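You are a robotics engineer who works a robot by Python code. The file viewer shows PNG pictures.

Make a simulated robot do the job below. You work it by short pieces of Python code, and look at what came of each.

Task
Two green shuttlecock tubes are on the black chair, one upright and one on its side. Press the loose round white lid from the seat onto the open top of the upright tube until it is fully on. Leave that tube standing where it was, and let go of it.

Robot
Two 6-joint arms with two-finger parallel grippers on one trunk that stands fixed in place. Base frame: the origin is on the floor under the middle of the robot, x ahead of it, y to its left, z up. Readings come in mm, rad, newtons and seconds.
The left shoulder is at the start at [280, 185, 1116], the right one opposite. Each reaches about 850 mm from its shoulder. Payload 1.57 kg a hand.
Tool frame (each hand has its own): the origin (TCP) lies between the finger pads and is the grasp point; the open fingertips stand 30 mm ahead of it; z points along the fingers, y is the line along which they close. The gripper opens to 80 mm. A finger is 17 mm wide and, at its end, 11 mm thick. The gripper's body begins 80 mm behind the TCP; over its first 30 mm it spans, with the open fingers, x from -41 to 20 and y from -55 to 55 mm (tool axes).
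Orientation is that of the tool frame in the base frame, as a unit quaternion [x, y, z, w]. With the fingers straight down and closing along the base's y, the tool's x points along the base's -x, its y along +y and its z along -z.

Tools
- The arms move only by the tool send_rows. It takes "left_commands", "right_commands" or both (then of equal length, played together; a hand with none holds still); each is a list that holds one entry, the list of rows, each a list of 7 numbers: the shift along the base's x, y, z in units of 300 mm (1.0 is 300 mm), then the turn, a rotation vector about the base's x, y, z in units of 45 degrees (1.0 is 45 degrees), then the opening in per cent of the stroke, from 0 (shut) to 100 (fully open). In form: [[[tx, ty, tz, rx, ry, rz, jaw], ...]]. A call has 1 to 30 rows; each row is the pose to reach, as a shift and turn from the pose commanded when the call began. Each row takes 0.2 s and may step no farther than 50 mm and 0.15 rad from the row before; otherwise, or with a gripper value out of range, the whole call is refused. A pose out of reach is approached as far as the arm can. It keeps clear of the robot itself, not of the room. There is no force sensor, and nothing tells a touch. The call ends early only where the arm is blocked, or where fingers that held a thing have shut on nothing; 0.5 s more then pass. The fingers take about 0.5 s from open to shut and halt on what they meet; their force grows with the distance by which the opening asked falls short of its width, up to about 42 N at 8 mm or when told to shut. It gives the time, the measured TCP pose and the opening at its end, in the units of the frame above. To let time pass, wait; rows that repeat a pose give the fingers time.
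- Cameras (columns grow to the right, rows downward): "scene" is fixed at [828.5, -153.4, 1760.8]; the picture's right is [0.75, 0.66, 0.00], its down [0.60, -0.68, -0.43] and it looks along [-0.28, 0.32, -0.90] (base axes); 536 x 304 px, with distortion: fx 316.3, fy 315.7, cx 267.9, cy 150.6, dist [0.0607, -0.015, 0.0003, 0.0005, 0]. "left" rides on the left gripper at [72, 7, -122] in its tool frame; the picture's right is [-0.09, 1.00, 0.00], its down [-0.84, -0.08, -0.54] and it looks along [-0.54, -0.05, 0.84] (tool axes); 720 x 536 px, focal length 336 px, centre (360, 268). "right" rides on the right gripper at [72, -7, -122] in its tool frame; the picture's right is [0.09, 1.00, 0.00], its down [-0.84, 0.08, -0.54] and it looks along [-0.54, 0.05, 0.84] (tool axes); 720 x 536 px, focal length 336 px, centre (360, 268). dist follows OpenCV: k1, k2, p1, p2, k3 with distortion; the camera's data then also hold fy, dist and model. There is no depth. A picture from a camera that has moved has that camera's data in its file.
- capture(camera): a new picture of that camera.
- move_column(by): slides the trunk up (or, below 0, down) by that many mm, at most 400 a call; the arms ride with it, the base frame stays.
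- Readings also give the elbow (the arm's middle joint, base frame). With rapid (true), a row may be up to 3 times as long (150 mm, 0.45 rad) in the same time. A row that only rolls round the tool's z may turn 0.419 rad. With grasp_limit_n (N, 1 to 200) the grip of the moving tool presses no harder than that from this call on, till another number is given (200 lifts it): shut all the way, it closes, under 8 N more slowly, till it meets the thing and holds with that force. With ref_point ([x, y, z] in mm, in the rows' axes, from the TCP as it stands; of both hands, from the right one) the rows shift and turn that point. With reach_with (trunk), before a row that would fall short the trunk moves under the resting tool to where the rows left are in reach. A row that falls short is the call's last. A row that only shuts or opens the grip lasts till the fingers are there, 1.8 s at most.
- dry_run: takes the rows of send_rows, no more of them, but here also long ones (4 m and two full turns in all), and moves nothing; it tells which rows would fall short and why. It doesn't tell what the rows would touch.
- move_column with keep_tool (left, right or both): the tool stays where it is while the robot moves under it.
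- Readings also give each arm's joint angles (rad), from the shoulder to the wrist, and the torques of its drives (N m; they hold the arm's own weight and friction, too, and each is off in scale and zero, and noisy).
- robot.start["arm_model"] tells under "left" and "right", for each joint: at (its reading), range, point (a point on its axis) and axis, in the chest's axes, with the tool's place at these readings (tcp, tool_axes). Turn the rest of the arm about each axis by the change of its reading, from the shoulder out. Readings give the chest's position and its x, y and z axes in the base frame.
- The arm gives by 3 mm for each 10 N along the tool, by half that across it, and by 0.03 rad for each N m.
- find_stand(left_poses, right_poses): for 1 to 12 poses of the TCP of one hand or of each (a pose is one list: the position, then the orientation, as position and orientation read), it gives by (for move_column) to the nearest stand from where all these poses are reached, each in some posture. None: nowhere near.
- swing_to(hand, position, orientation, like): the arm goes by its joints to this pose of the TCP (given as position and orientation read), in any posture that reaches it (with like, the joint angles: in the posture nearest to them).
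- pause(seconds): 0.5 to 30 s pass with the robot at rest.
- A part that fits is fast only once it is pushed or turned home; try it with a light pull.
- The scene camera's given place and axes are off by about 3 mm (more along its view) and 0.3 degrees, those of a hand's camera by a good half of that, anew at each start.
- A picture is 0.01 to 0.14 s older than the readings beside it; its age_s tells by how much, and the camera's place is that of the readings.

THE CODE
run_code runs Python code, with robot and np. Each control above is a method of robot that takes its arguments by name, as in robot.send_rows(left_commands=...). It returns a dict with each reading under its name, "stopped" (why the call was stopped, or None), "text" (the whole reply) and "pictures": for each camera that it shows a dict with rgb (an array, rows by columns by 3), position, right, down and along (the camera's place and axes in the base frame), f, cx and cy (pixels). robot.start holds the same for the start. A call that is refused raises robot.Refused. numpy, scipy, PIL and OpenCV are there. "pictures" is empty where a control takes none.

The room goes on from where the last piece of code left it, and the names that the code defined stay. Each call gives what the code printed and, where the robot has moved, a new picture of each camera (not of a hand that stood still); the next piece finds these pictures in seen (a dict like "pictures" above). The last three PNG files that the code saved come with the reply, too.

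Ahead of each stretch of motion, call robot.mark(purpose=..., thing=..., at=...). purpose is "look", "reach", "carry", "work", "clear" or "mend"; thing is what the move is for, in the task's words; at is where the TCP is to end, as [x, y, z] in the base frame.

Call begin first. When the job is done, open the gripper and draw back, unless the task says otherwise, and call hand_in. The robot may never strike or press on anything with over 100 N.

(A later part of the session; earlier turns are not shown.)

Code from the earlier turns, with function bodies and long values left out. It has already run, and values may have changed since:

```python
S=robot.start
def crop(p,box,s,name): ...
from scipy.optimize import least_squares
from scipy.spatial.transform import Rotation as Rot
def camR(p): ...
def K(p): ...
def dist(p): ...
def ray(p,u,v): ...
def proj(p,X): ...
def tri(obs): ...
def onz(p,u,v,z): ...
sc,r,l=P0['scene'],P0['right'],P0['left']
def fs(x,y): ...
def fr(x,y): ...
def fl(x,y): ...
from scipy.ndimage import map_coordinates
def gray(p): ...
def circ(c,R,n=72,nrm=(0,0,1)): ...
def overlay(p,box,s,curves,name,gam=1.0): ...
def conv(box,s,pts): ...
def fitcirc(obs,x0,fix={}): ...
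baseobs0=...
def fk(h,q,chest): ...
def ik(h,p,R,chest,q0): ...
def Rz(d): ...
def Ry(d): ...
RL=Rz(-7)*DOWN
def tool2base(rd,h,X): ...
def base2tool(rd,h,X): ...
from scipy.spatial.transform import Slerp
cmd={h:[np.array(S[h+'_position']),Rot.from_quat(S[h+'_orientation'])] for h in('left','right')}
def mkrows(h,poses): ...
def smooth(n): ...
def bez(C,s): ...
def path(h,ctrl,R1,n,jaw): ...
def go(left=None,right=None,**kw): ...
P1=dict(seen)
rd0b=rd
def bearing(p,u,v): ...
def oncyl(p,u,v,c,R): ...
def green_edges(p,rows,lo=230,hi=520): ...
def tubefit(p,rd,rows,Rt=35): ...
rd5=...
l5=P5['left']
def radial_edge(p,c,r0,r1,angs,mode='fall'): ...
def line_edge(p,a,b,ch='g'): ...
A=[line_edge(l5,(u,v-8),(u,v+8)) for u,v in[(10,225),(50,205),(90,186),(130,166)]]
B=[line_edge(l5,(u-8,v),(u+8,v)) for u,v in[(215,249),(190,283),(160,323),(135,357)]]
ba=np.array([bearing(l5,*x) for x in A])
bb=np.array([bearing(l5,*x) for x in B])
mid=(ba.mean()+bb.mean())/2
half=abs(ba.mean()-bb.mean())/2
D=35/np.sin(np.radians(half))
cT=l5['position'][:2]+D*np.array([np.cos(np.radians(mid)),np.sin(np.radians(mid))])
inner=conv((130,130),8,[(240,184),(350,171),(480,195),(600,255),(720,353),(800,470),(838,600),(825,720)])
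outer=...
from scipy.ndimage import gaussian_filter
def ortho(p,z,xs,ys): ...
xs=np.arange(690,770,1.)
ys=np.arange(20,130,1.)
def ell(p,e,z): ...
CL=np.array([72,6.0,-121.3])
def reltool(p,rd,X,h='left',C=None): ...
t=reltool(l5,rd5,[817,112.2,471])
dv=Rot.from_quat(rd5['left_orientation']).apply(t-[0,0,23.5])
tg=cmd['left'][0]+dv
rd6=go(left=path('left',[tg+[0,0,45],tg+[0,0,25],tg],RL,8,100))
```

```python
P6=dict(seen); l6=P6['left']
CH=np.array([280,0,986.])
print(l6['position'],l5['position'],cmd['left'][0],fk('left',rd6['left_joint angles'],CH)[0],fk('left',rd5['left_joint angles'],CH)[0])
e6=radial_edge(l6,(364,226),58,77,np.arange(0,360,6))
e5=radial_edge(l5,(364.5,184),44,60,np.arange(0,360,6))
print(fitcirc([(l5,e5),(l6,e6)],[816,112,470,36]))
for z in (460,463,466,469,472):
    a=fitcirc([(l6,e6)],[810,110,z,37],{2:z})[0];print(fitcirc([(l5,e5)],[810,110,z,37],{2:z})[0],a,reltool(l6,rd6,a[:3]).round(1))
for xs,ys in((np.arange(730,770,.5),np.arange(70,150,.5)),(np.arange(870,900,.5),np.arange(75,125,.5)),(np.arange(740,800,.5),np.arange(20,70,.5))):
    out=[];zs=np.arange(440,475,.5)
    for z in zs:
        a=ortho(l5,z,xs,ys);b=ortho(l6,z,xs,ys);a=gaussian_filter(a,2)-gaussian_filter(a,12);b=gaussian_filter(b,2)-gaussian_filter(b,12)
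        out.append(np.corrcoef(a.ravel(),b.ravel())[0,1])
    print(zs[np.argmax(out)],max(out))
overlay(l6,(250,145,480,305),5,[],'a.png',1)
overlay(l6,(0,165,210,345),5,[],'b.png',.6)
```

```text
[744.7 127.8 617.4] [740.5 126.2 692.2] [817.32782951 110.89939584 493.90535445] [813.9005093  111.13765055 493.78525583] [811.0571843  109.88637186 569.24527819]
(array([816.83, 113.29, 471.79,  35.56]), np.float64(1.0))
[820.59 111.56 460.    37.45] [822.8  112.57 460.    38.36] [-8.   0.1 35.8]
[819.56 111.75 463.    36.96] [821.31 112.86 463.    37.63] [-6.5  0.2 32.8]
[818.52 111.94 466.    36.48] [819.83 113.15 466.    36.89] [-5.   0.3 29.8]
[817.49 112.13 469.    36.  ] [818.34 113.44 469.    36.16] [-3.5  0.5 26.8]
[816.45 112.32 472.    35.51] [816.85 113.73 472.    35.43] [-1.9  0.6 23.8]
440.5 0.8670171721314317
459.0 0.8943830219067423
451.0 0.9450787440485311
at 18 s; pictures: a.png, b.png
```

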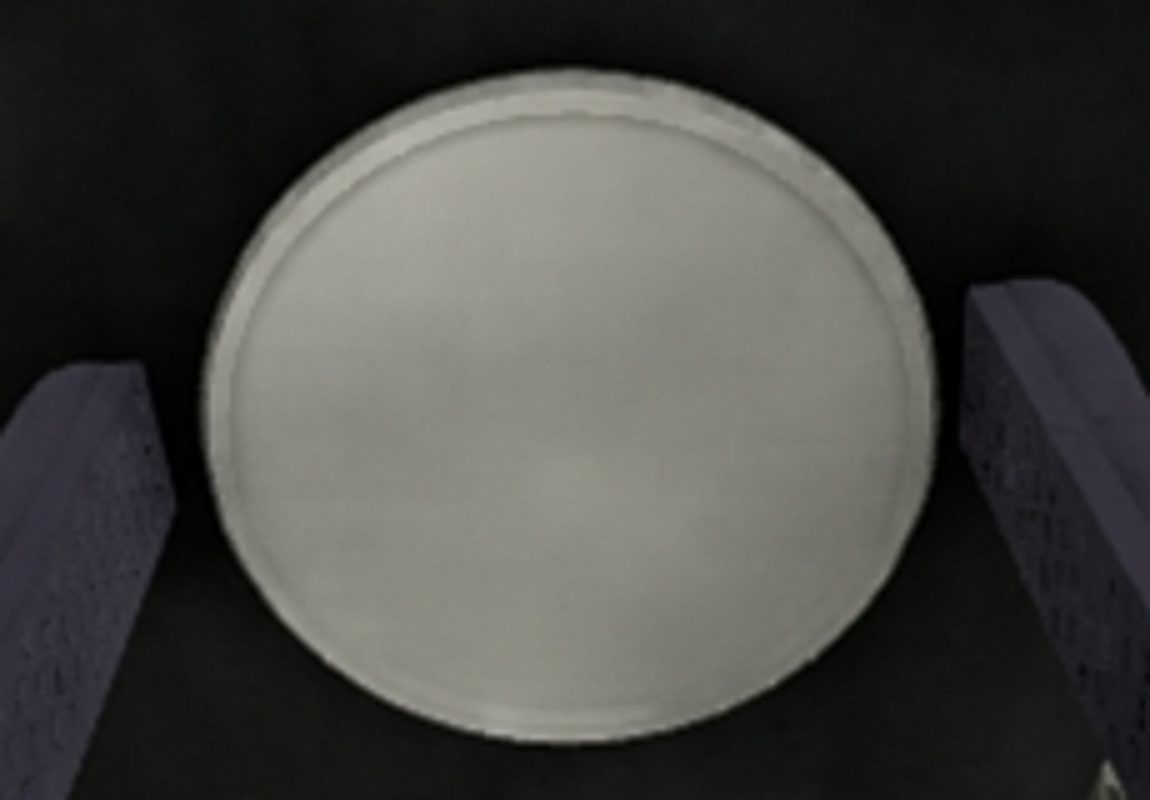

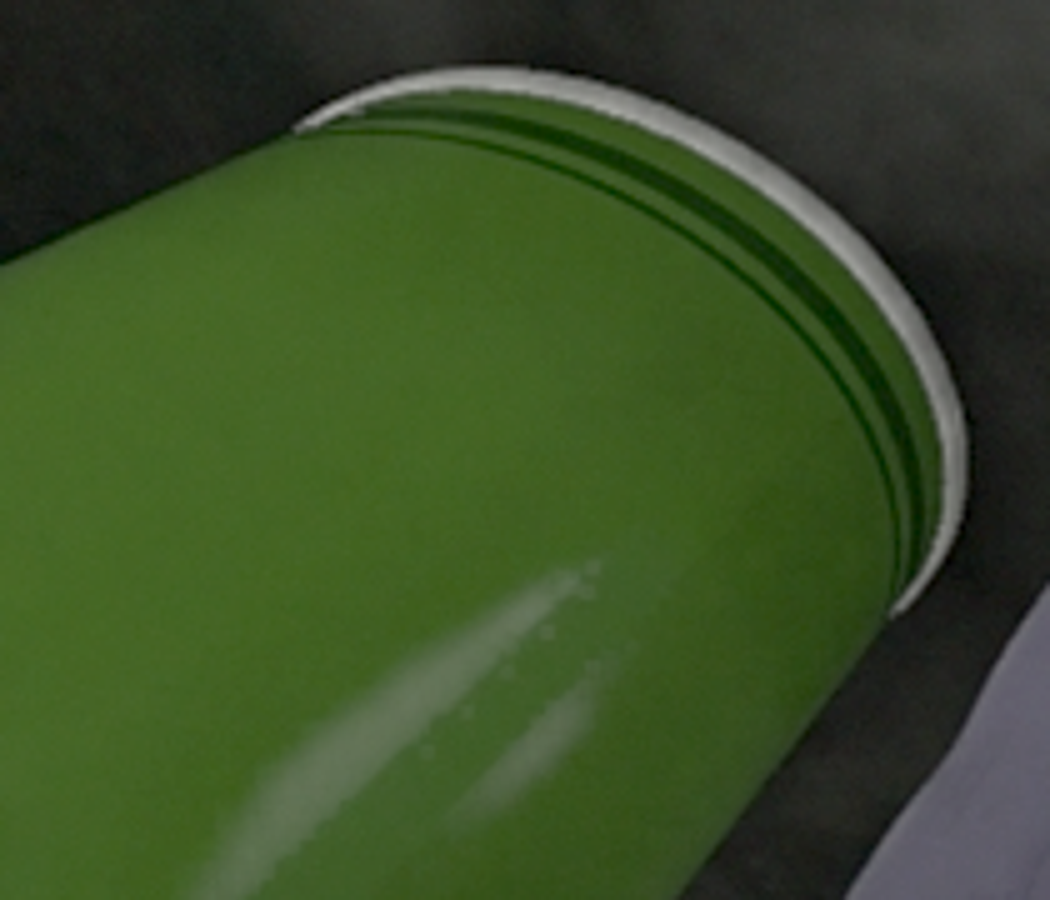

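```python
tg=cmd['left'][0]+RL.apply([-2.5,0.5,1.5])
robot.mark(purpose='reach',thing='white lid',at=[float(x) for x in tg])
rd7=go(left=[(tg,RL,96),(tg,RL,0)],grasp_limit_n=30)
```

```text
time: 19.4
left_position: [817.1, 111.2, 494.3]
left_orientation: [0.061, 0.998, 0.0, -0.002]
left_opening: 68.9
left_joint angles: [-0.136, 1.691, 0.0, 0.719, 0.0, 0.737, 0.014]
left_joint torques: [-0.44, -18.79, 0.08, -3.77, -0.09, -0.05, 0.03]
left_elbow: [599.8, 141.2, 912.5]
right_position: [797.3, -24.9, 857.4]
right_orientation: [0.563, 0.43, 0.559, -0.431]
right_opening: 70.0
right_joint angles: [0.124, 1.086, 0.0, 1.621, 1.696, 1.51, 0.435]
right_joint torques: [-0.58, -16.98, 0.34, -3.12, 0.44, 0.81, -0.01]
right_elbow: [584.1, -222.0, 1106.3]
left joints allow a turn about the tool's z of: [2.967, -2.967]
trunk travel left (down, up): [-581.0, 409.0]
chest position: [280.4, -0.0, 986.3]
chest axes: [[1.0, 0.0, 0.0], [0.0, 1.0, 0.0], [0.0, 0.0, 1.0]]
stopped None
at 19 s; pictures: scene, left
```

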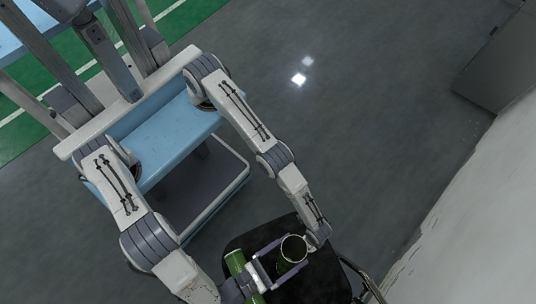

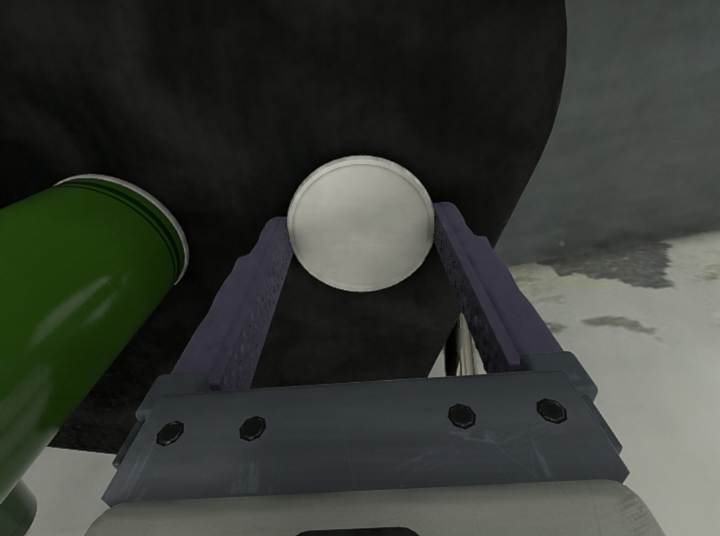

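```python
P7=dict(seen); l7=P7['left']
overlay(l7,(250,145,480,305),5,[],'a.png',1)
tg=np.array([801,-15.5,966.]);p0=cmd['left'][0]
from scipy.interpolate import BSpline
def spath(h,ctrl,R1,n,jaw):
    p0,R0=cmd[h];C=np.array([p0]+list(ctrl),float);k=3;m=len(C)
    sp=BSpline(np.r_[[0]*k,np.linspace(0,1,m-k+1),[1]*k],C,k)
    u=np.linspace(0,1,800);PP=sp(u);L=np.r_[0,np.cumsum(np.linalg.norm(np.diff(PP,axis=0),axis=1))]
    sl=Slerp([0,1],Rot.concatenate([R0,R1]))
    return [(sp(np.interp(s*L[-1],L,u)),sl(min(s,1)),jaw) for s in smooth(n)]
P=spath('left',[p0+[0,0,150],[812,112,860],[808,108,990],[801,10,990],tg],RL,26,0)
print(np.array([p for p,_,_ in P])[14:].round())
d=robot.dry_run(left_commands=[mkrows('left',P)])['text'];print(d)
if 'every row' in d:
    robot.mark(purpose='carry',thing='white lid',at=[float(x) for x in tg])
    rd8=go(left=P)
```

```text
[[812. 111. 855.]
 [811. 110. 888.]
 [810. 107. 919.]
 [809.  99. 948.]
 [807.  82. 970.]
 [805.  59. 981.]
 [803.  37. 984.]
 [802.  18. 982.]
 [801.   3. 978.]
 [801.  -8. 972.]
 [801. -14. 968.]
 [801. -16. 966.]]
every row is in reach
time: 25.1
left_position: [798.9, -14.4, 965.8]
left_orientation: [0.061, 0.998, -0.002, 0.001]
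left_opening: 68.9
left_joint angles: [-0.367, 0.812, 0.0, 0.864, 0.003, 1.464, 0.244]
left_joint torques: [-0.7, -17.16, 0.02, -5.2, -0.02, -0.05, 0.04]
left_elbow: [525.8, 90.3, 1185.8]
right_position: [797.3, -24.9, 857.4]
right_orientation: [0.562, 0.429, 0.561, -0.43]
right_opening: 70.0
right_joint angles: [0.124, 1.087, 0.0, 1.621, 1.698, 1.511, 0.433]
right_joint torques: [-0.48, -17.07, 0.38, -3.26, 0.4, 0.74, 0.02]
right_elbow: [584.1, -222.0, 1106.3]
left joints allow a turn about the tool's z of: [3.142, -2.618]
trunk travel left (down, up): [-581.0, 409.0]
chest position: [280.5, -0.0, 986.3]
chest axes: [[1.0, 0.0, -0.0001], [0.0, 1.0, 0.0], [0.0001, 0.0, 1.0]]
stopped None
at 25 s; pictures: scene, right, left, a.png
```

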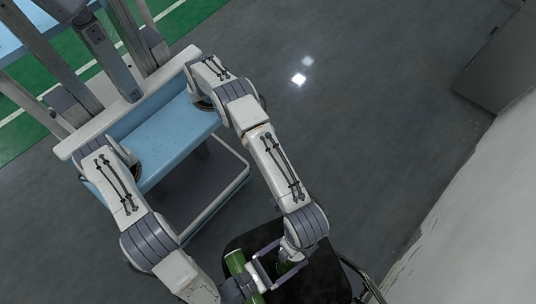

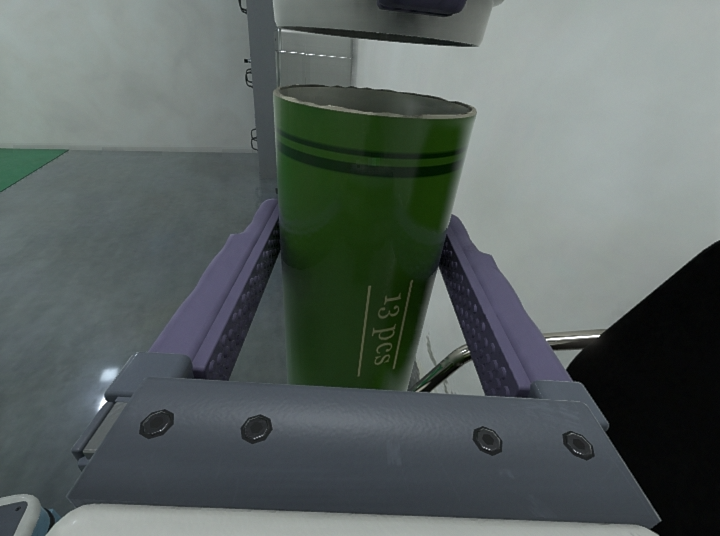

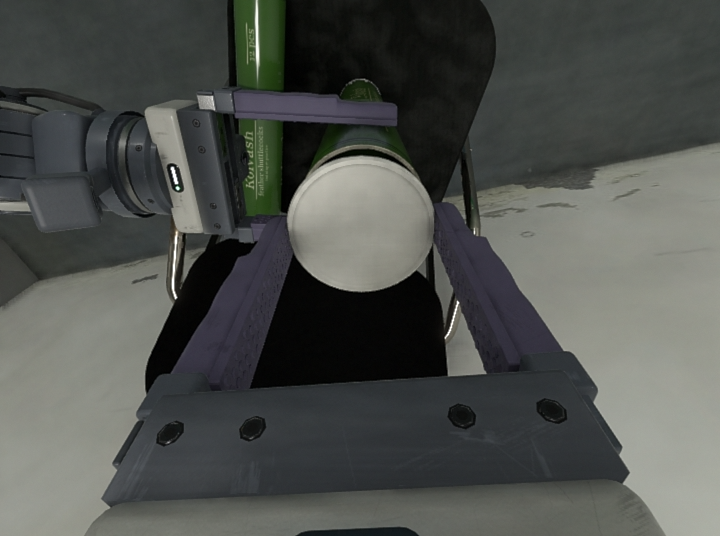

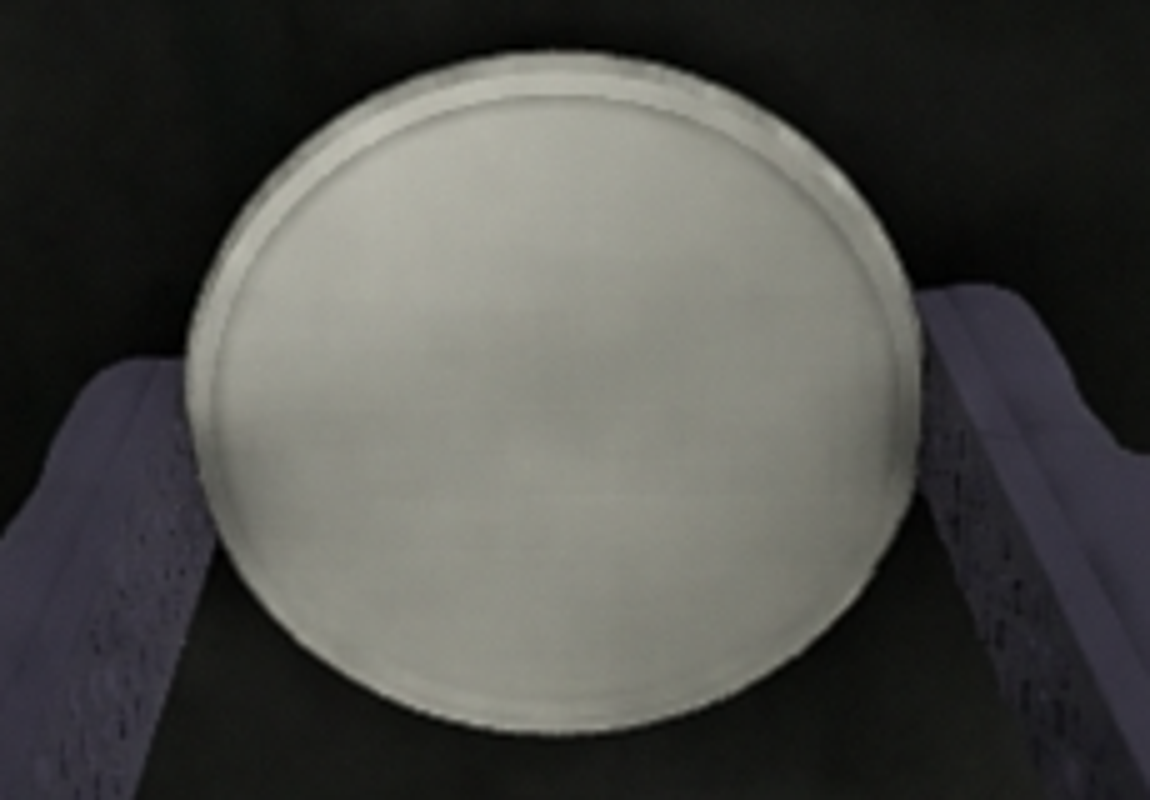

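```python
P8=dict(seen); l8=P8['left']; r8=P8['right']
overlay(r8,(255,0,515,190),5,[],'a.png',.8)
overlay(l8,(275,120,450,300),7,[],'b.png',.8)
```

```text
at 25 s; pictures: a.png, b.png
```

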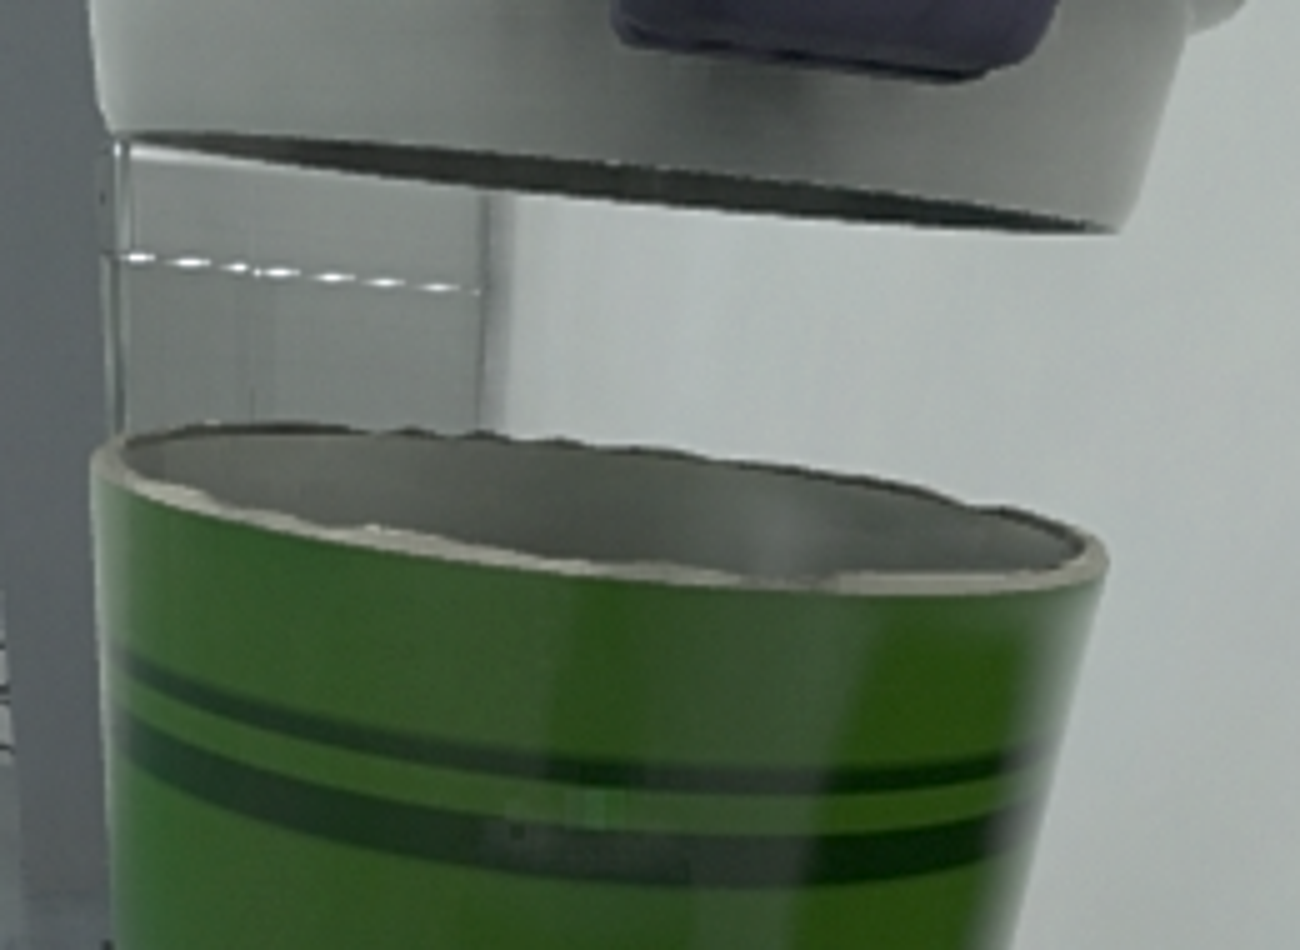

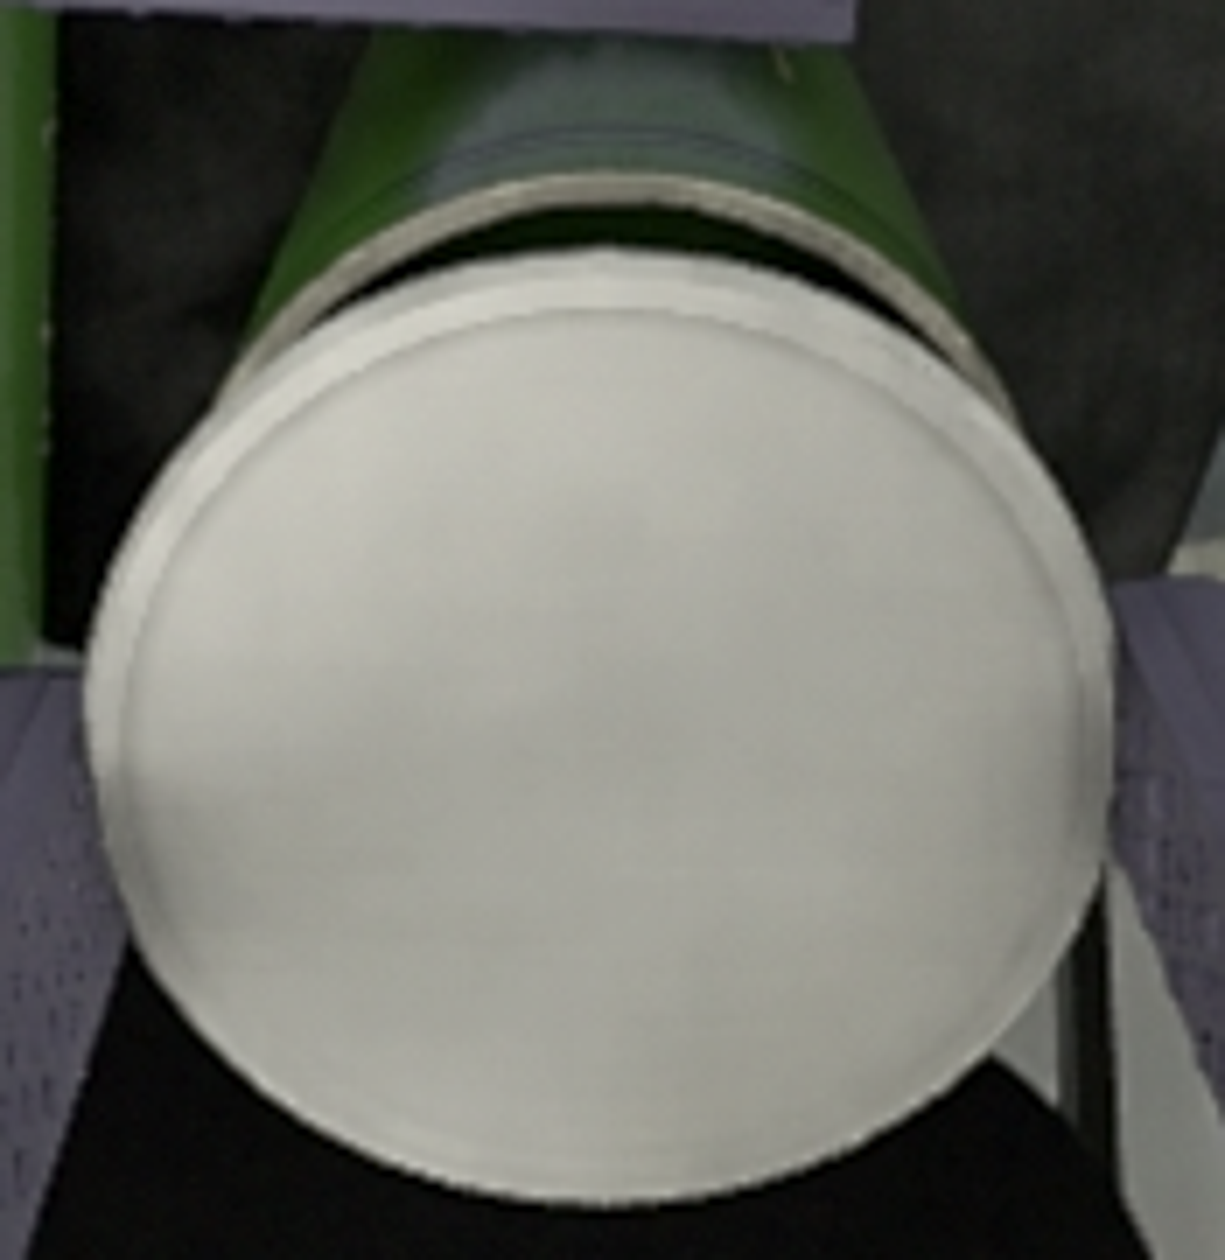

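```python
def sil(p,box,s,a,b,R=None,D=None):
    (u0,v0),(u1,v1)=conv(box,s,[a,b]);bl,br=bearing(p,u0,v0),bearing(p,u1,v1);mid=np.radians((bl+br)/2);half=np.radians(abs(bl-br)/2)
    if R: D=R/np.sin(half)
    else: R=D*np.sin(half)
    c=p['position'][:2]+D*np.array([np.cos(mid),np.sin(mid)])
    zs=[p['position'][2]+D*np.cos(half)*d[2]/np.hypot(*d[:2]) for d in (ray(p,u0,v0),ray(p,u1,v1))]
    print('bearing',np.degrees(mid).round(2),'D',round(D,1),'R',round(R,2),'c',c.round(2),'z',np.round(zs,1));return D
bx=(255,0)
D=sil(r8,bx,5,(90,470),(1109,565),R=35)
sil(r8,bx,5,(102,700),(1052,795),R=35)
print('inner');sil(r8,bx,5,(120,455),(1084,552),D=D)
print('plug');sil(r8,bx,5,(91,10),(1160,118),D=D);sil(r8,bx,5,(96,75),(1143,185),D=D);sil(r8,bx,5,(111,135),(1118,233),D=D)
for nm,pt in(('flange bottom',(1205,30)),):
    d=ray(r8,*conv(bx,5,[pt])[0]);print(nm,r8['position'][2]+127*d[2]/np.hypot(*d[:2]))
d=ray(r8,*conv(bx,5,[(800,68)])[0]);print('tip',r8['position'][2]+97*d[2]/np.hypot(*d[:2]))
ro=conv((275,120),7,[(218,400),(270,325),(340,255),(420,209),(520,179),(620,171),(720,181),(820,216),(900,268),(965,335),(1005,400)])
e8=radial_edge(l8,(361,223),62,77,np.r_[30:150:6,-110:-65:6,-20:20:6,160:200:6])
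for Rr in (35,35.3):
    a,s_=fitcirc([(l8,ro)],[800,-15,916,35],{3:Rr});print('rim',a,s_)
for z in (912,914,916,918): print('rim',fitcirc([(l8,ro)],[800,-15,916,35],{2:z,3:35}))
for Rr in (35,35.3,35.6,36):
    a,s_=fitcirc([(l8,e8)],[800,-15,940,35],{3:Rr});print('lid',a,s_,reltool(l8,rd8,a[:3]).round(1))
ri=conv((275,120),7,[(600,309),(400,352),(250,453),(150,600),(127,740),(800,345),(950,445),(1050,580),(1078,720)])
print('lid inner ring',fitcirc([(l8,ri)],[800,-15,943,33],{2:943}))
```

```text
bearing 71.99 D 132.1 R 35 c [799.53 -14.8 ] z [913.6 914.3]
bearing 71.95 D 132.1 R 35 c [799.61 -14.84] z [899.1 899.3]
inner
bearing 71.95 D 132.1 R 33.13 c [799.63 -14.83] z [914.6 914.8]
plug
bearing 72.48 D 132.1 R 32.62 c [798.45 -14.46] z [937.8 938.1]
bearing 72.47 D 132.1 R 32.52 c [798.49 -14.47] z [934.7 934.8]
bearing 72.48 D 132.1 R 31.75 c [798.46 -14.46] z [931.9 932.3]
flange bottom 942.1820412187307
tip 936.2748106516522
rim [801.74 -14.18 911.44  35.  ] 0.17
rim [802.36 -14.32 909.92  35.3 ] 0.17
rim (array([801.63, -14.16, 912.  ,  35.  ]), np.float64(0.18))
rim (array([801.26, -14.09, 914.  ,  35.  ]), np.float64(0.25))
rim (array([800.88, -14.02, 916.  ,  35.  ]), np.float64(0.37))
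rim (array([800.48, -13.96, 918.  ,  35.  ]), np.float64(0.49))
lid [798.83 -14.22 945.87  35.  ] 0.77 [ 0.8 -0.2 21.1]
lid [799.43 -14.35 944.65  35.3 ] 0.77 [ 0.2 -0.3 22.3]
lid [800.03 -14.48 943.43  35.6 ] 0.77 [-0.4 -0.3 23.6]
lid [800.83 -14.66 941.8   36.  ] 0.77 [-1.2 -0.4 25.2]
lid inner ring (array([800.39, -14.51, 943.  ,  32.57]), np.float64(0.25))
at 25 s; pictures: none, as the robot has not moved
```

```python
tg=cmd['left'][0]+[1.3,0.3,-20.3]
robot.mark(purpose='carry',thing='white lid',at=[float(x) for x in tg])
rd9=go(left=path('left',[tg+[0,0,17],tg+[0,0,10],tg],RL,6,0))
```

```text
time: 26.8
left_position: [801.5, -15.7, 945.2]
left_orientation: [0.061, 0.998, -0.002, 0.001]
left_opening: 68.9
left_joint angles: [-0.367, 0.824, 0.0, 0.911, 0.003, 1.407, 0.244]
left_joint torques: [-0.4, -17.03, -0.28, -5.86, 0.03, -0.12, 0.02]
left_elbow: [527.9, 88.0, 1180.9]
right_position: [797.8, -25.4, 857.8]
right_orientation: [0.562, 0.43, 0.56, -0.431]
right_opening: 70.0
right_joint angles: [0.124, 1.087, 0.0, 1.621, 1.698, 1.511, 0.433]
right_joint torques: [-0.68, -17.19, 0.27, -3.06, 0.35, 0.8, 0.0]
right_elbow: [584.1, -222.0, 1106.3]
left joints allow a turn about the tool's z of: [3.142, -2.618]
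trunk travel left (down, up): [-581.0, 409.0]
chest position: [280.5, -0.0, 986.3]
chest axes: [[1.0, 0.0, -0.0001], [0.0, 1.0, 0.0], [0.0001, 0.0, 1.0]]
stopped None
at 27 s; pictures: scene, right, left
```

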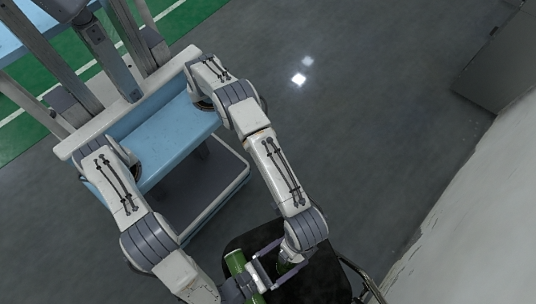

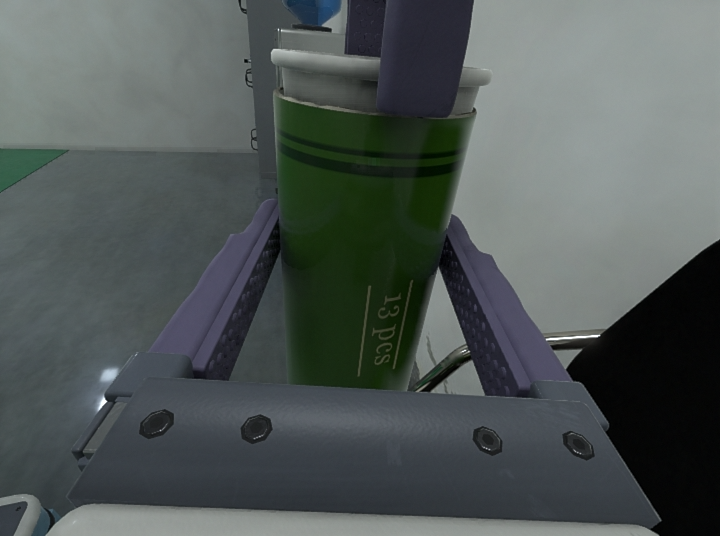

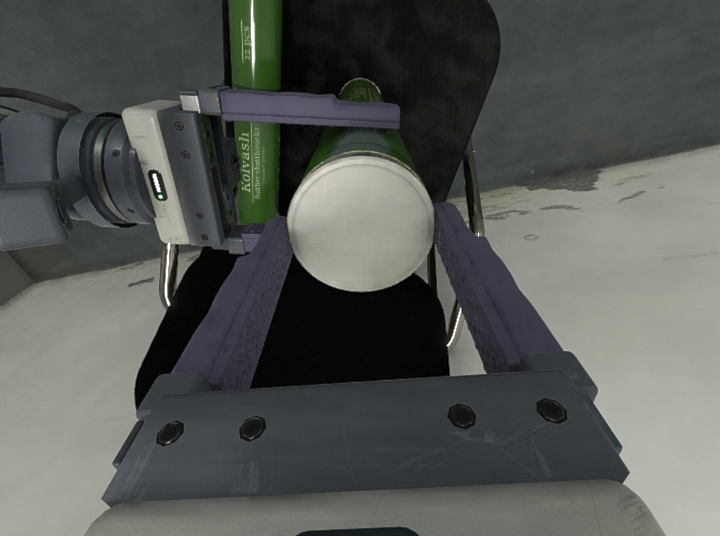

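```python
P9=dict(seen); l9=P9['left']; r9=P9['right']
overlay(r9,(255,0,515,190),5,[],'a.png',.8)
overlay(l9,(275,120,450,300),7,[],'b.png',.8)
```

```text
at 27 s; pictures: a.png, b.png
```

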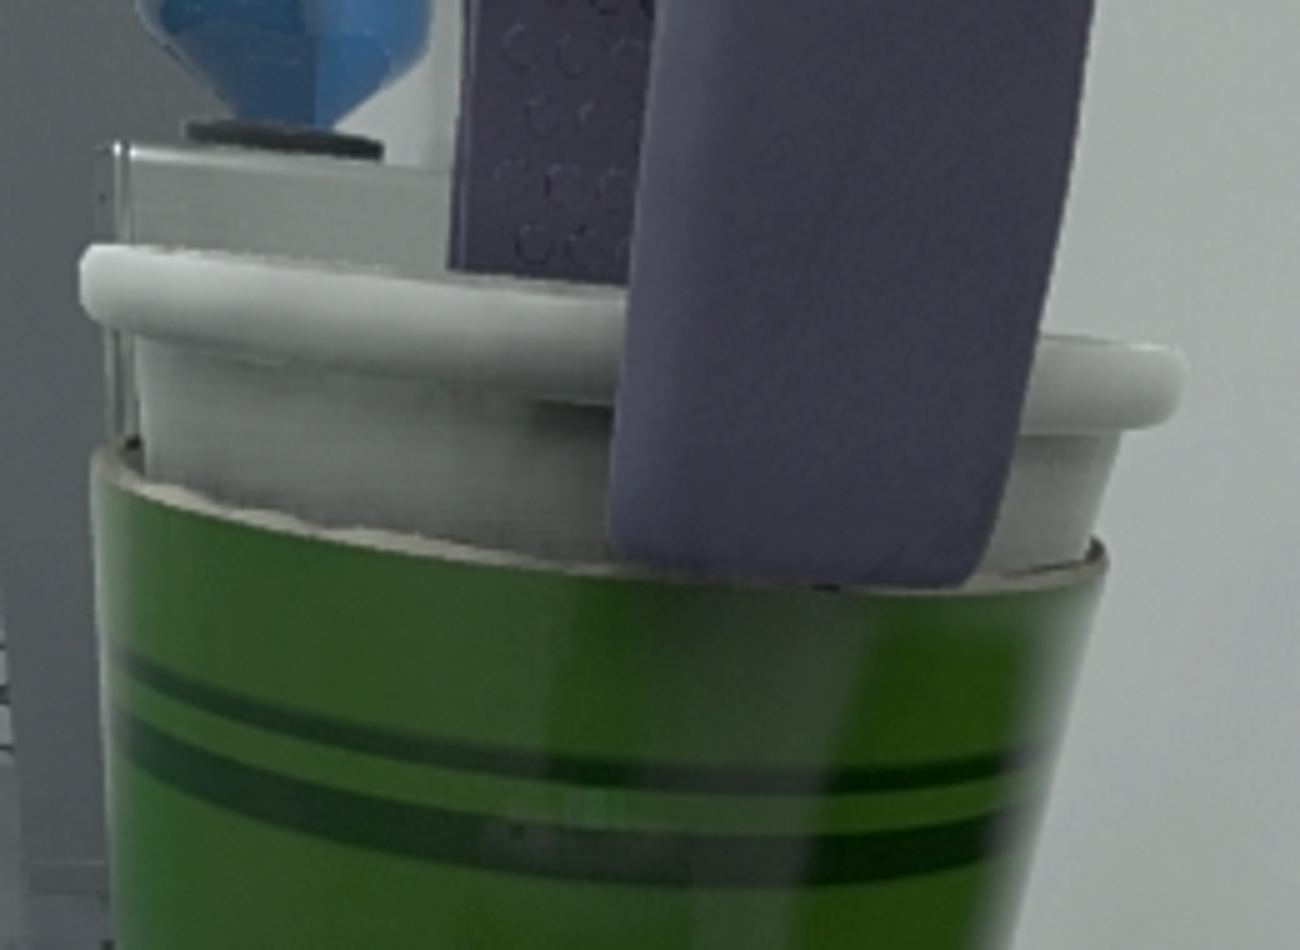

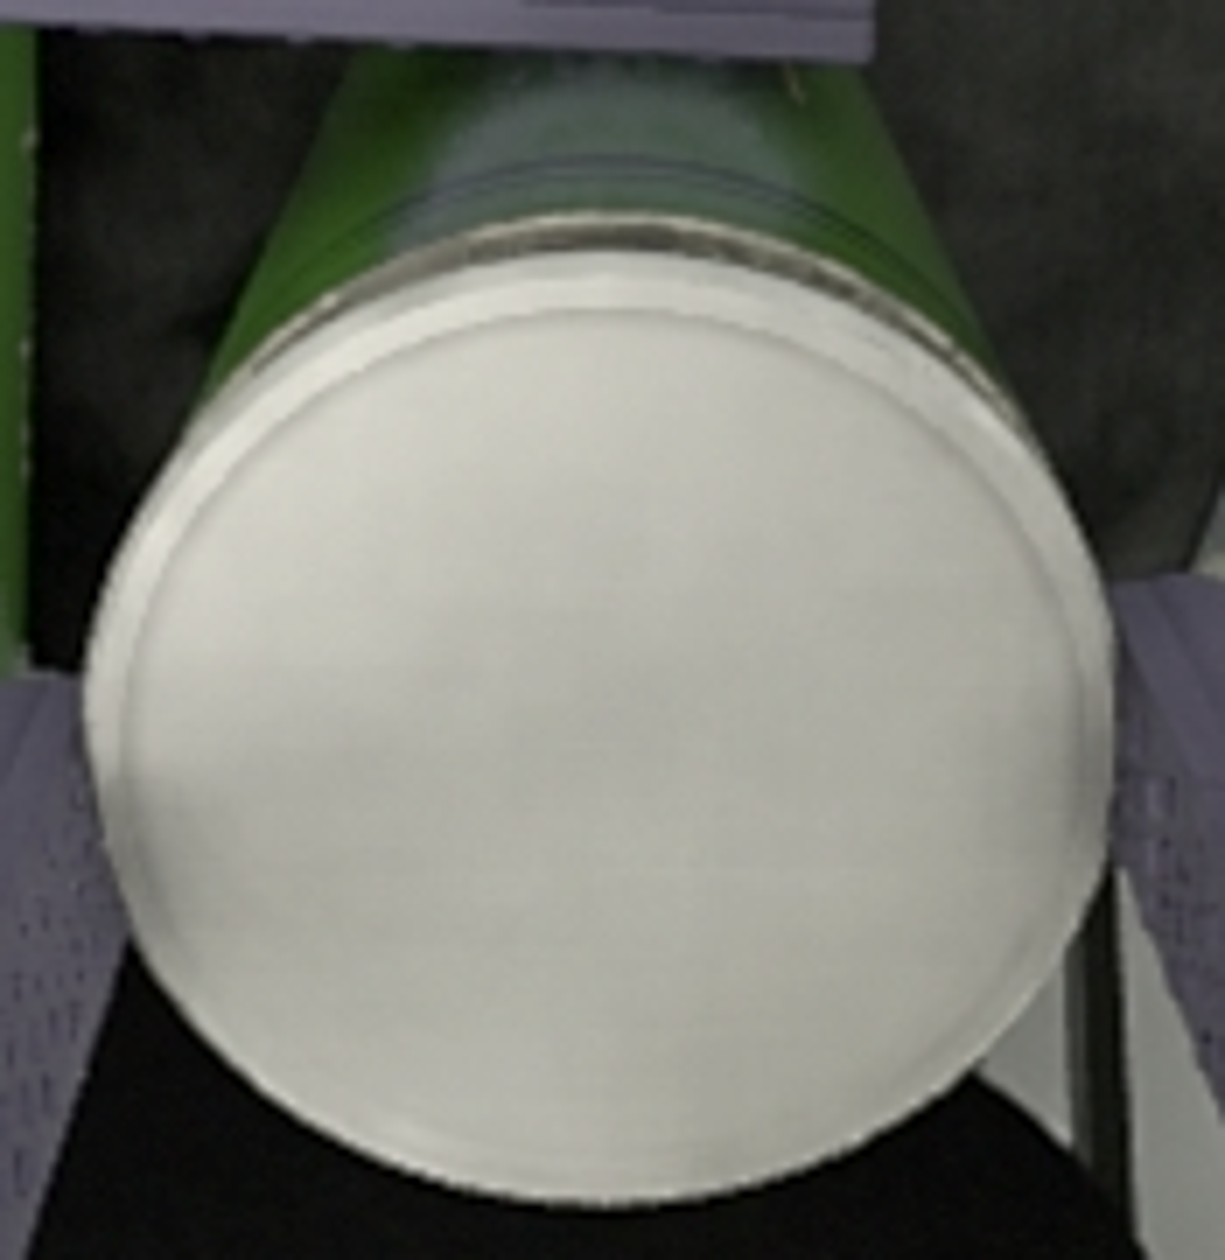

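```python
print('flange');sil(r9,bx,5,(79,280),(1188,380),D=D);sil(r9,bx,5,(90,245),(1175,347),D=D);sil(r9,bx,5,(100,322),(1155,427),D=D)
print('plug');sil(r9,bx,5,(137,350),(1119,440),D=D);sil(r9,bx,5,(145,450),(1091,545),D=D)
ro9=conv((275,120),7,[(200,415),(255,350),(330,296),(420,247),(520,218),(620,209),(720,219),(820,255),(900,302),(965,360),(1005,405)])
for z in (911,913,915): print('rim',fitcirc([(l9,ro9)],[800,-15,916,35],{2:z,3:35}))
print('lid inner ring',fitcirc([(l9,ri)],[800,-15,943,33],{2:l9['position'][2]-(l8['position'][2]-943.5)}))
print(l8['position'],l9['position'])
```

```text
flange
bearing 71.59 D 132.1 R 36.01 c [800.52 -15.2 ] z [924.3 925.1]
bearing 71.7 D 132.1 R 35.0 c [800.27 -15.11] z [926.2 926.8]
bearing 71.6 D 132.1 R 34.81 c [800.49 -15.18] z [922.1 922.4]
plug
bearing 71.54 D 132.1 R 32.7 c [800.62 -15.23] z [920.7 921.4]
bearing 71.5 D 132.1 R 32.48 c [800.7  -15.26] z [915.  915.3]
rim (array([801.61, -15.88, 911.  ,  35.  ]), np.float64(0.26))
rim (array([801.22, -15.77, 913.  ,  35.  ]), np.float64(0.32))
rim (array([800.82, -15.66, 915.  ,  35.  ]), np.float64(0.43))
lid inner ring (array([801.74, -16.09, 923.9 ,  32.44]), np.float64(0.26))
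[ 728.7    1.2 1088.1] [ 7.3070e+02 -1.0000e-01  1.0685e+03]
at 27 s; pictures: none, as the robot has not moved
```

```python
p0=cmd['left'][0].copy(); lat=np.array([-0.6,0.25,0])
tg=p0+lat+[0,0,-8.5]
robot.mark(purpose='work',thing='white lid',at=[float(x) for x in tg])
rd10=go(left=[(p0+lat+[0,0,-dz],RL,0) for dz in (0.2,0.6,1.8,4,6.5,8.5)],grasp_limit_n=15)
P10={k:robot.capture(camera=k)['pictures'][k] for k in('left','right')}
overlay(P10['right'],(255,0,515,190),5,[],'a.png',.8)
```

```text
time: 28.3
left_position: [800.0, -15.2, 942.2]
left_orientation: [0.061, 0.998, -0.002, 0.003]
left_opening: 69.1
left_joint angles: [-0.367, 0.812, 0.0, 0.944, 0.002, 1.377, 0.244]
left_joint torques: [-0.69, -10.64, 0.08, -1.64, -0.05, 0.28, 0.05]
left_elbow: [524.6, 89.9, 1188.5]
right_position: [796.6, -25.0, 857.0]
right_orientation: [0.563, 0.43, 0.56, -0.43]
right_opening: 70.0
right_joint angles: [0.124, 1.089, 0.0, 1.621, 1.696, 1.51, 0.429]
right_joint torques: [-0.4, -20.1, 0.29, -4.25, 0.98, 1.51, 0.06]
right_elbow: [583.9, -221.4, 1106.0]
left joints allow a turn about the tool's z of: [3.142, -2.618]
trunk travel left (down, up): [-581.0, 409.0]
chest position: [280.3, -0.1, 986.4]
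chest axes: [[1.0, 0.0, 0.0001], [0.0, 1.0, 0.0001], [-0.0001, -0.0001, 1.0]]
stopped None
at 28 s; pictures: scene, right, a.png
```

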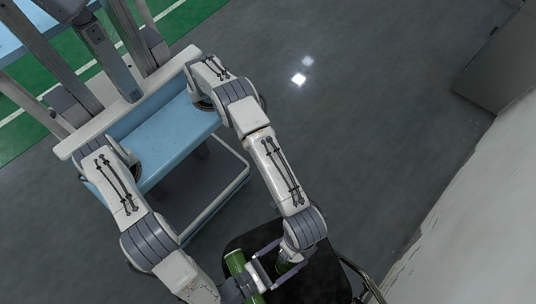

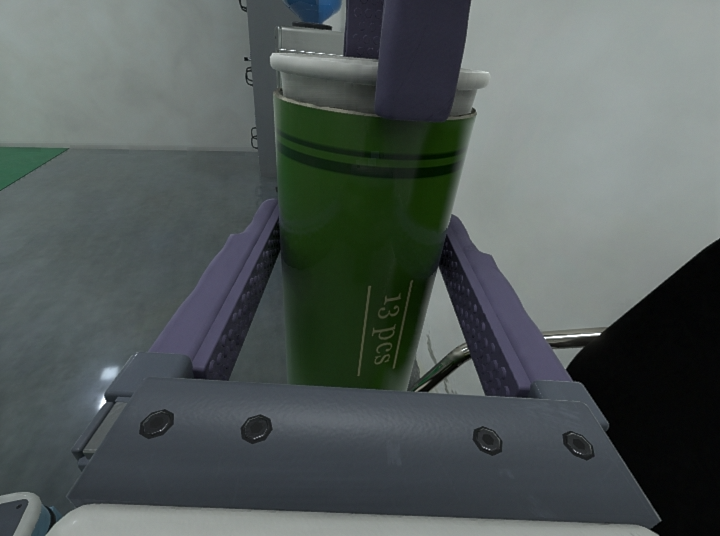

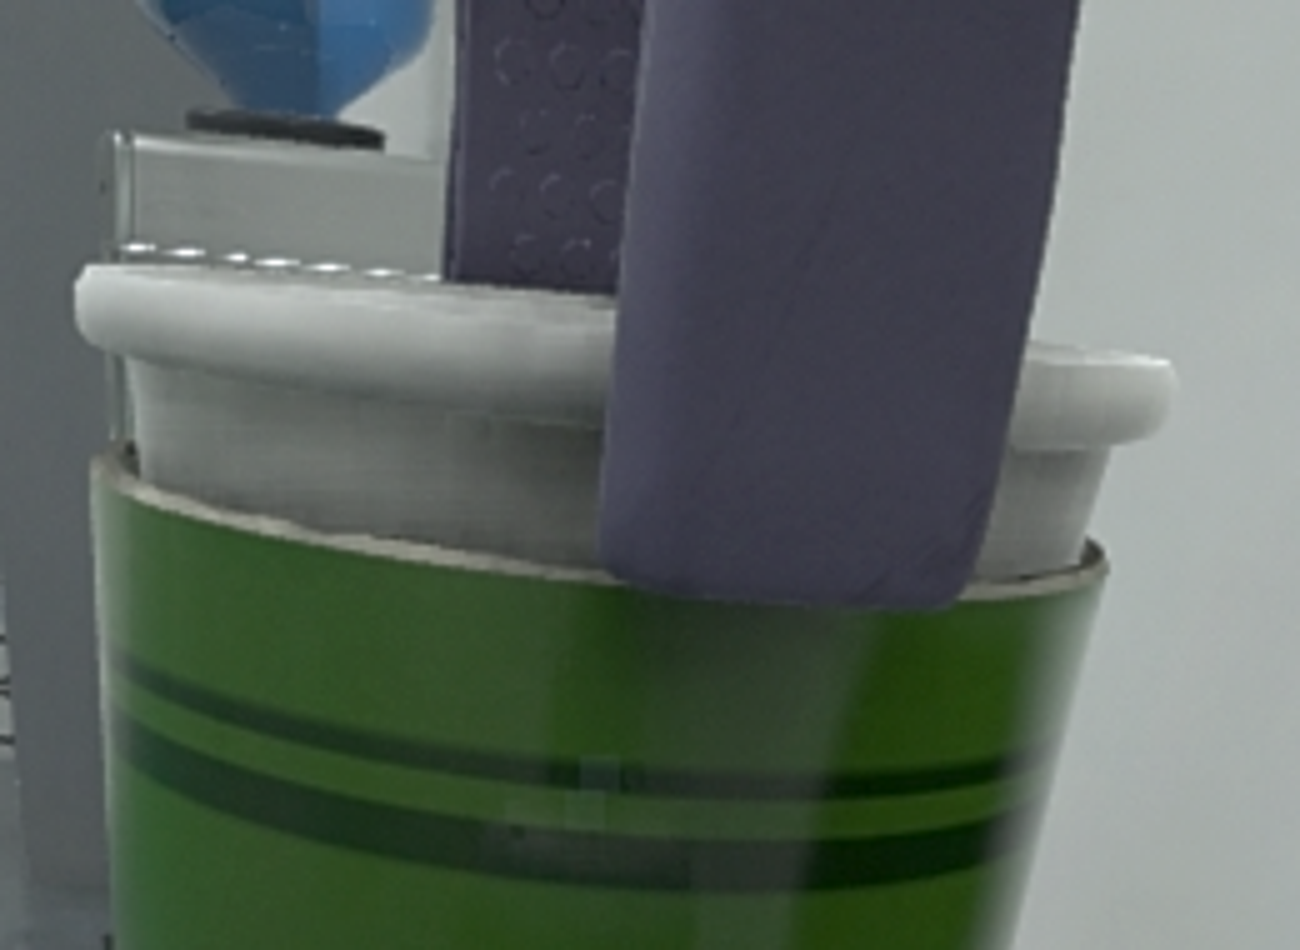

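```python
p0=cmd['left'][0].copy(); print(p0)
tg=p0+[0,0,23]
robot.mark(purpose='reach',thing='top of the white lid',at=[float(x) for x in tg])
rows=[(p0+[0,0,4],RL,0),(p0+[0,0,6.5],RL,0),(p0+[0,0,6.5],RL,98),(p0+[0,0,12],RL,98),(p0+[0,0,20],RL,98),(tg,RL,98),(tg,RL,52)]
rd11=go(left=rows)
```

```text
[801.7  -14.95 937.2 ]
time: 32.5
left_position: [800.5, -15.3, 958.5]
left_orientation: [0.061, 0.998, 0.002, 0.001]
left_opening: 42.1
left_joint angles: [-0.368, 0.815, 0.0, 0.885, -0.003, 1.442, 0.248]
left_joint torques: [-0.25, -16.76, -0.04, -5.69, -0.01, 0.03, 0.05]
left_elbow: [526.0, 85.3, 1187.7]
right_position: [796.5, -25.1, 858.1]
right_orientation: [0.563, 0.43, 0.56, -0.43]
right_opening: 70.0
right_joint angles: [0.124, 1.087, 0.0, 1.621, 1.696, 1.51, 0.433]
right_joint torques: [-0.46, -17.12, 0.31, -3.1, 0.38, 0.76, 0.04]
right_elbow: [586.9, -222.6, 1107.2]
left joints allow a turn about the tool's z of: [3.142, -2.618]
trunk travel left (down, up): [-581.0, 409.0]
chest position: [280.5, -0.0, 986.3]
chest axes: [[1.0, 0.0, -0.0001], [0.0, 1.0, 0.0], [0.0001, 0.0, 1.0]]
stopped None
at 33 s; pictures: scene, right, left
```

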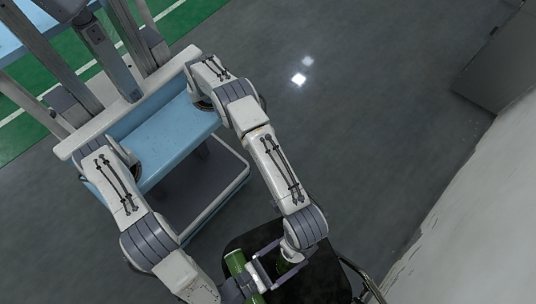

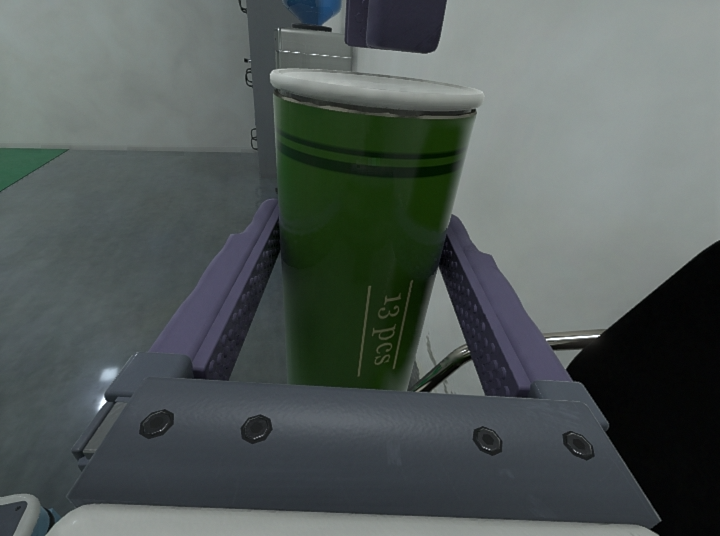

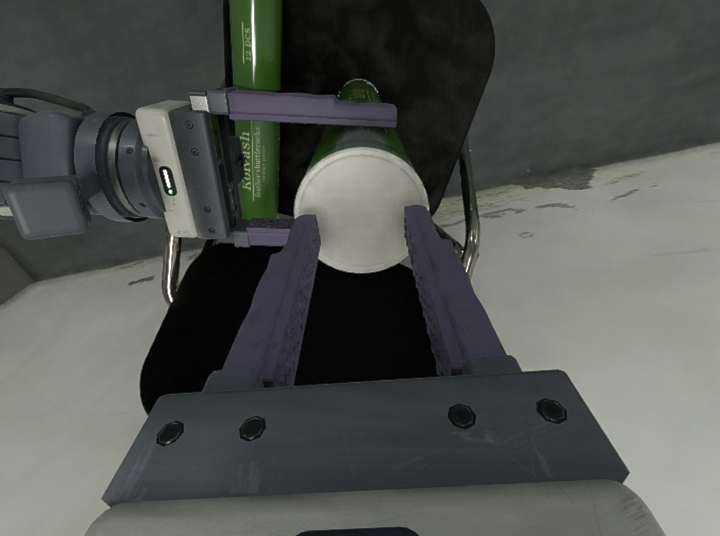

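```python
P11=dict(seen); r11=P11['right']
overlay(r11,(255,0,515,190),5,[],'a.png',.8)
sil(r11,(0,0),1,(270.5,77),(484.5,97),D=D)
d=ray(r11,402,51);print('tip',r11['position'][2]+108*d[2]/np.hypot(*d[:2]),r11['position'],r9['position'])
```

```text
bearing 72.04 D 132.1 R 35.82 c [798.72 -15.57] z [921.9 922.6]
tip 932.32718642148 [ 758.  -141.2  931.5] [ 758.8 -140.5  928. ]
at 33 s; pictures: a.png
```

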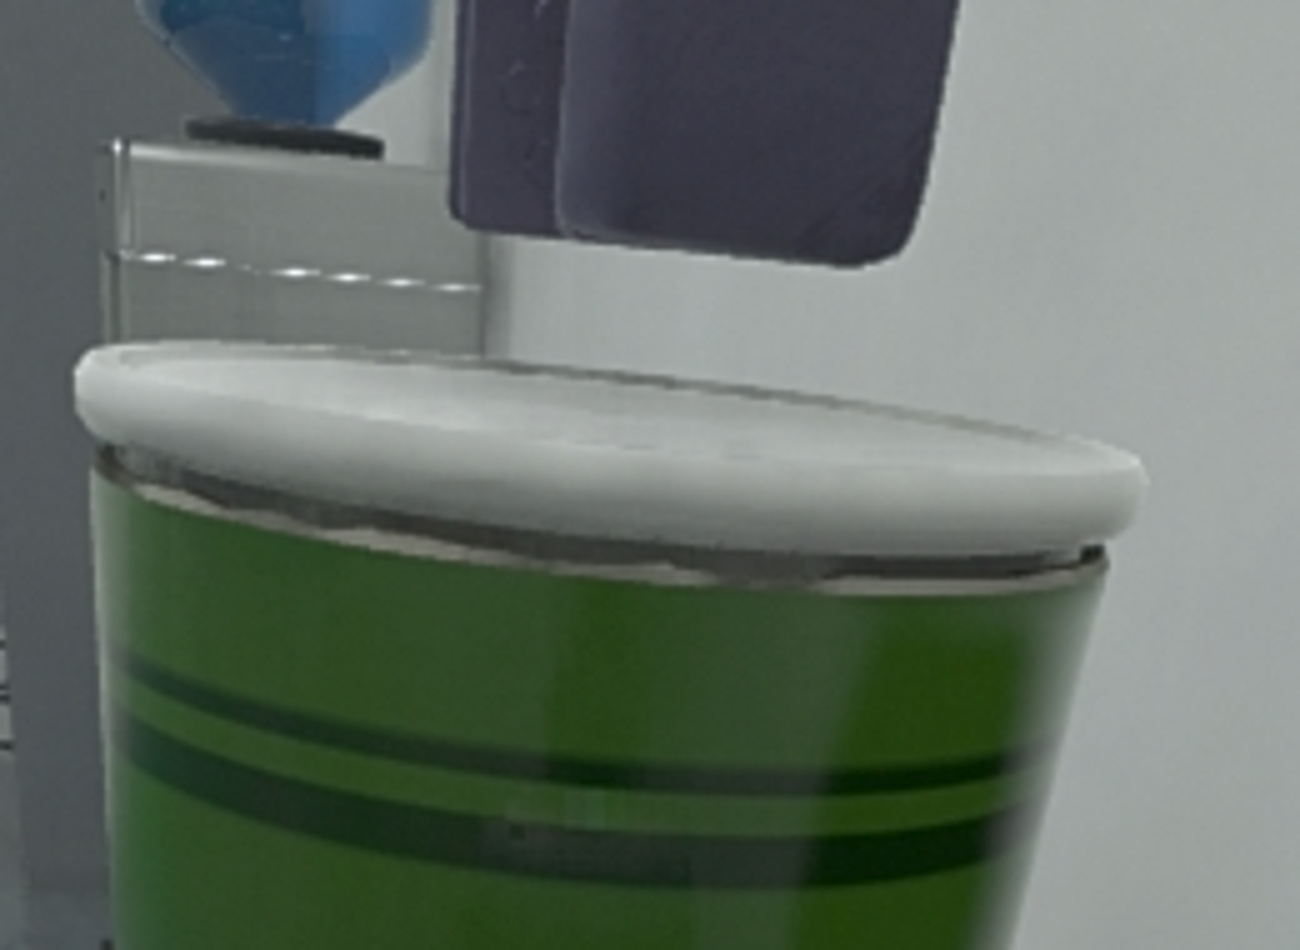

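```python
p0=cmd['left'][0].copy(); tg=p0+[0,0,-20.5]
robot.mark(purpose='work',thing='white lid',at=[float(x) for x in tg])
rd12=go(left=path('left',[tg],RL,7,52))
P12={k:robot.capture(camera=k)['pictures'][k] for k in('right',)}
overlay(P12['right'],(255,0,515,190),5,[],'a.png',.8)
```

```text
time: 34.2
left_position: [800.5, -15.9, 948.4]
left_orientation: [0.061, 0.998, 0.001, 0.003]
left_opening: 42.1
left_joint angles: [-0.368, 0.817, 0.0, 0.918, -0.003, 1.403, 0.248]
left_joint torques: [-0.41, -8.66, -0.2, -1.49, 0.04, -0.57, 0.0]
left_elbow: [526.0, 85.3, 1187.7]
right_position: [796.6, -25.5, 858.0]
right_orientation: [0.563, 0.429, 0.561, -0.43]
right_opening: 70.0
right_joint angles: [0.124, 1.089, 0.0, 1.618, 1.698, 1.511, 0.435]
right_joint torques: [-1.43, -17.76, 0.27, -2.51, -0.02, 1.11, 0.0]
right_elbow: [587.2, -224.9, 1106.6]
left joints allow a turn about the tool's z of: [3.142, -2.618]
trunk travel left (down, up): [-581.0, 409.0]
chest position: [280.0, -0.0, 986.6]
chest axes: [[1.0, 0.0, 0.0004], [0.0, 1.0, 0.0], [-0.0004, 0.0, 1.0]]
stopped None
at 34 s; pictures: scene, right, left, a.png
```

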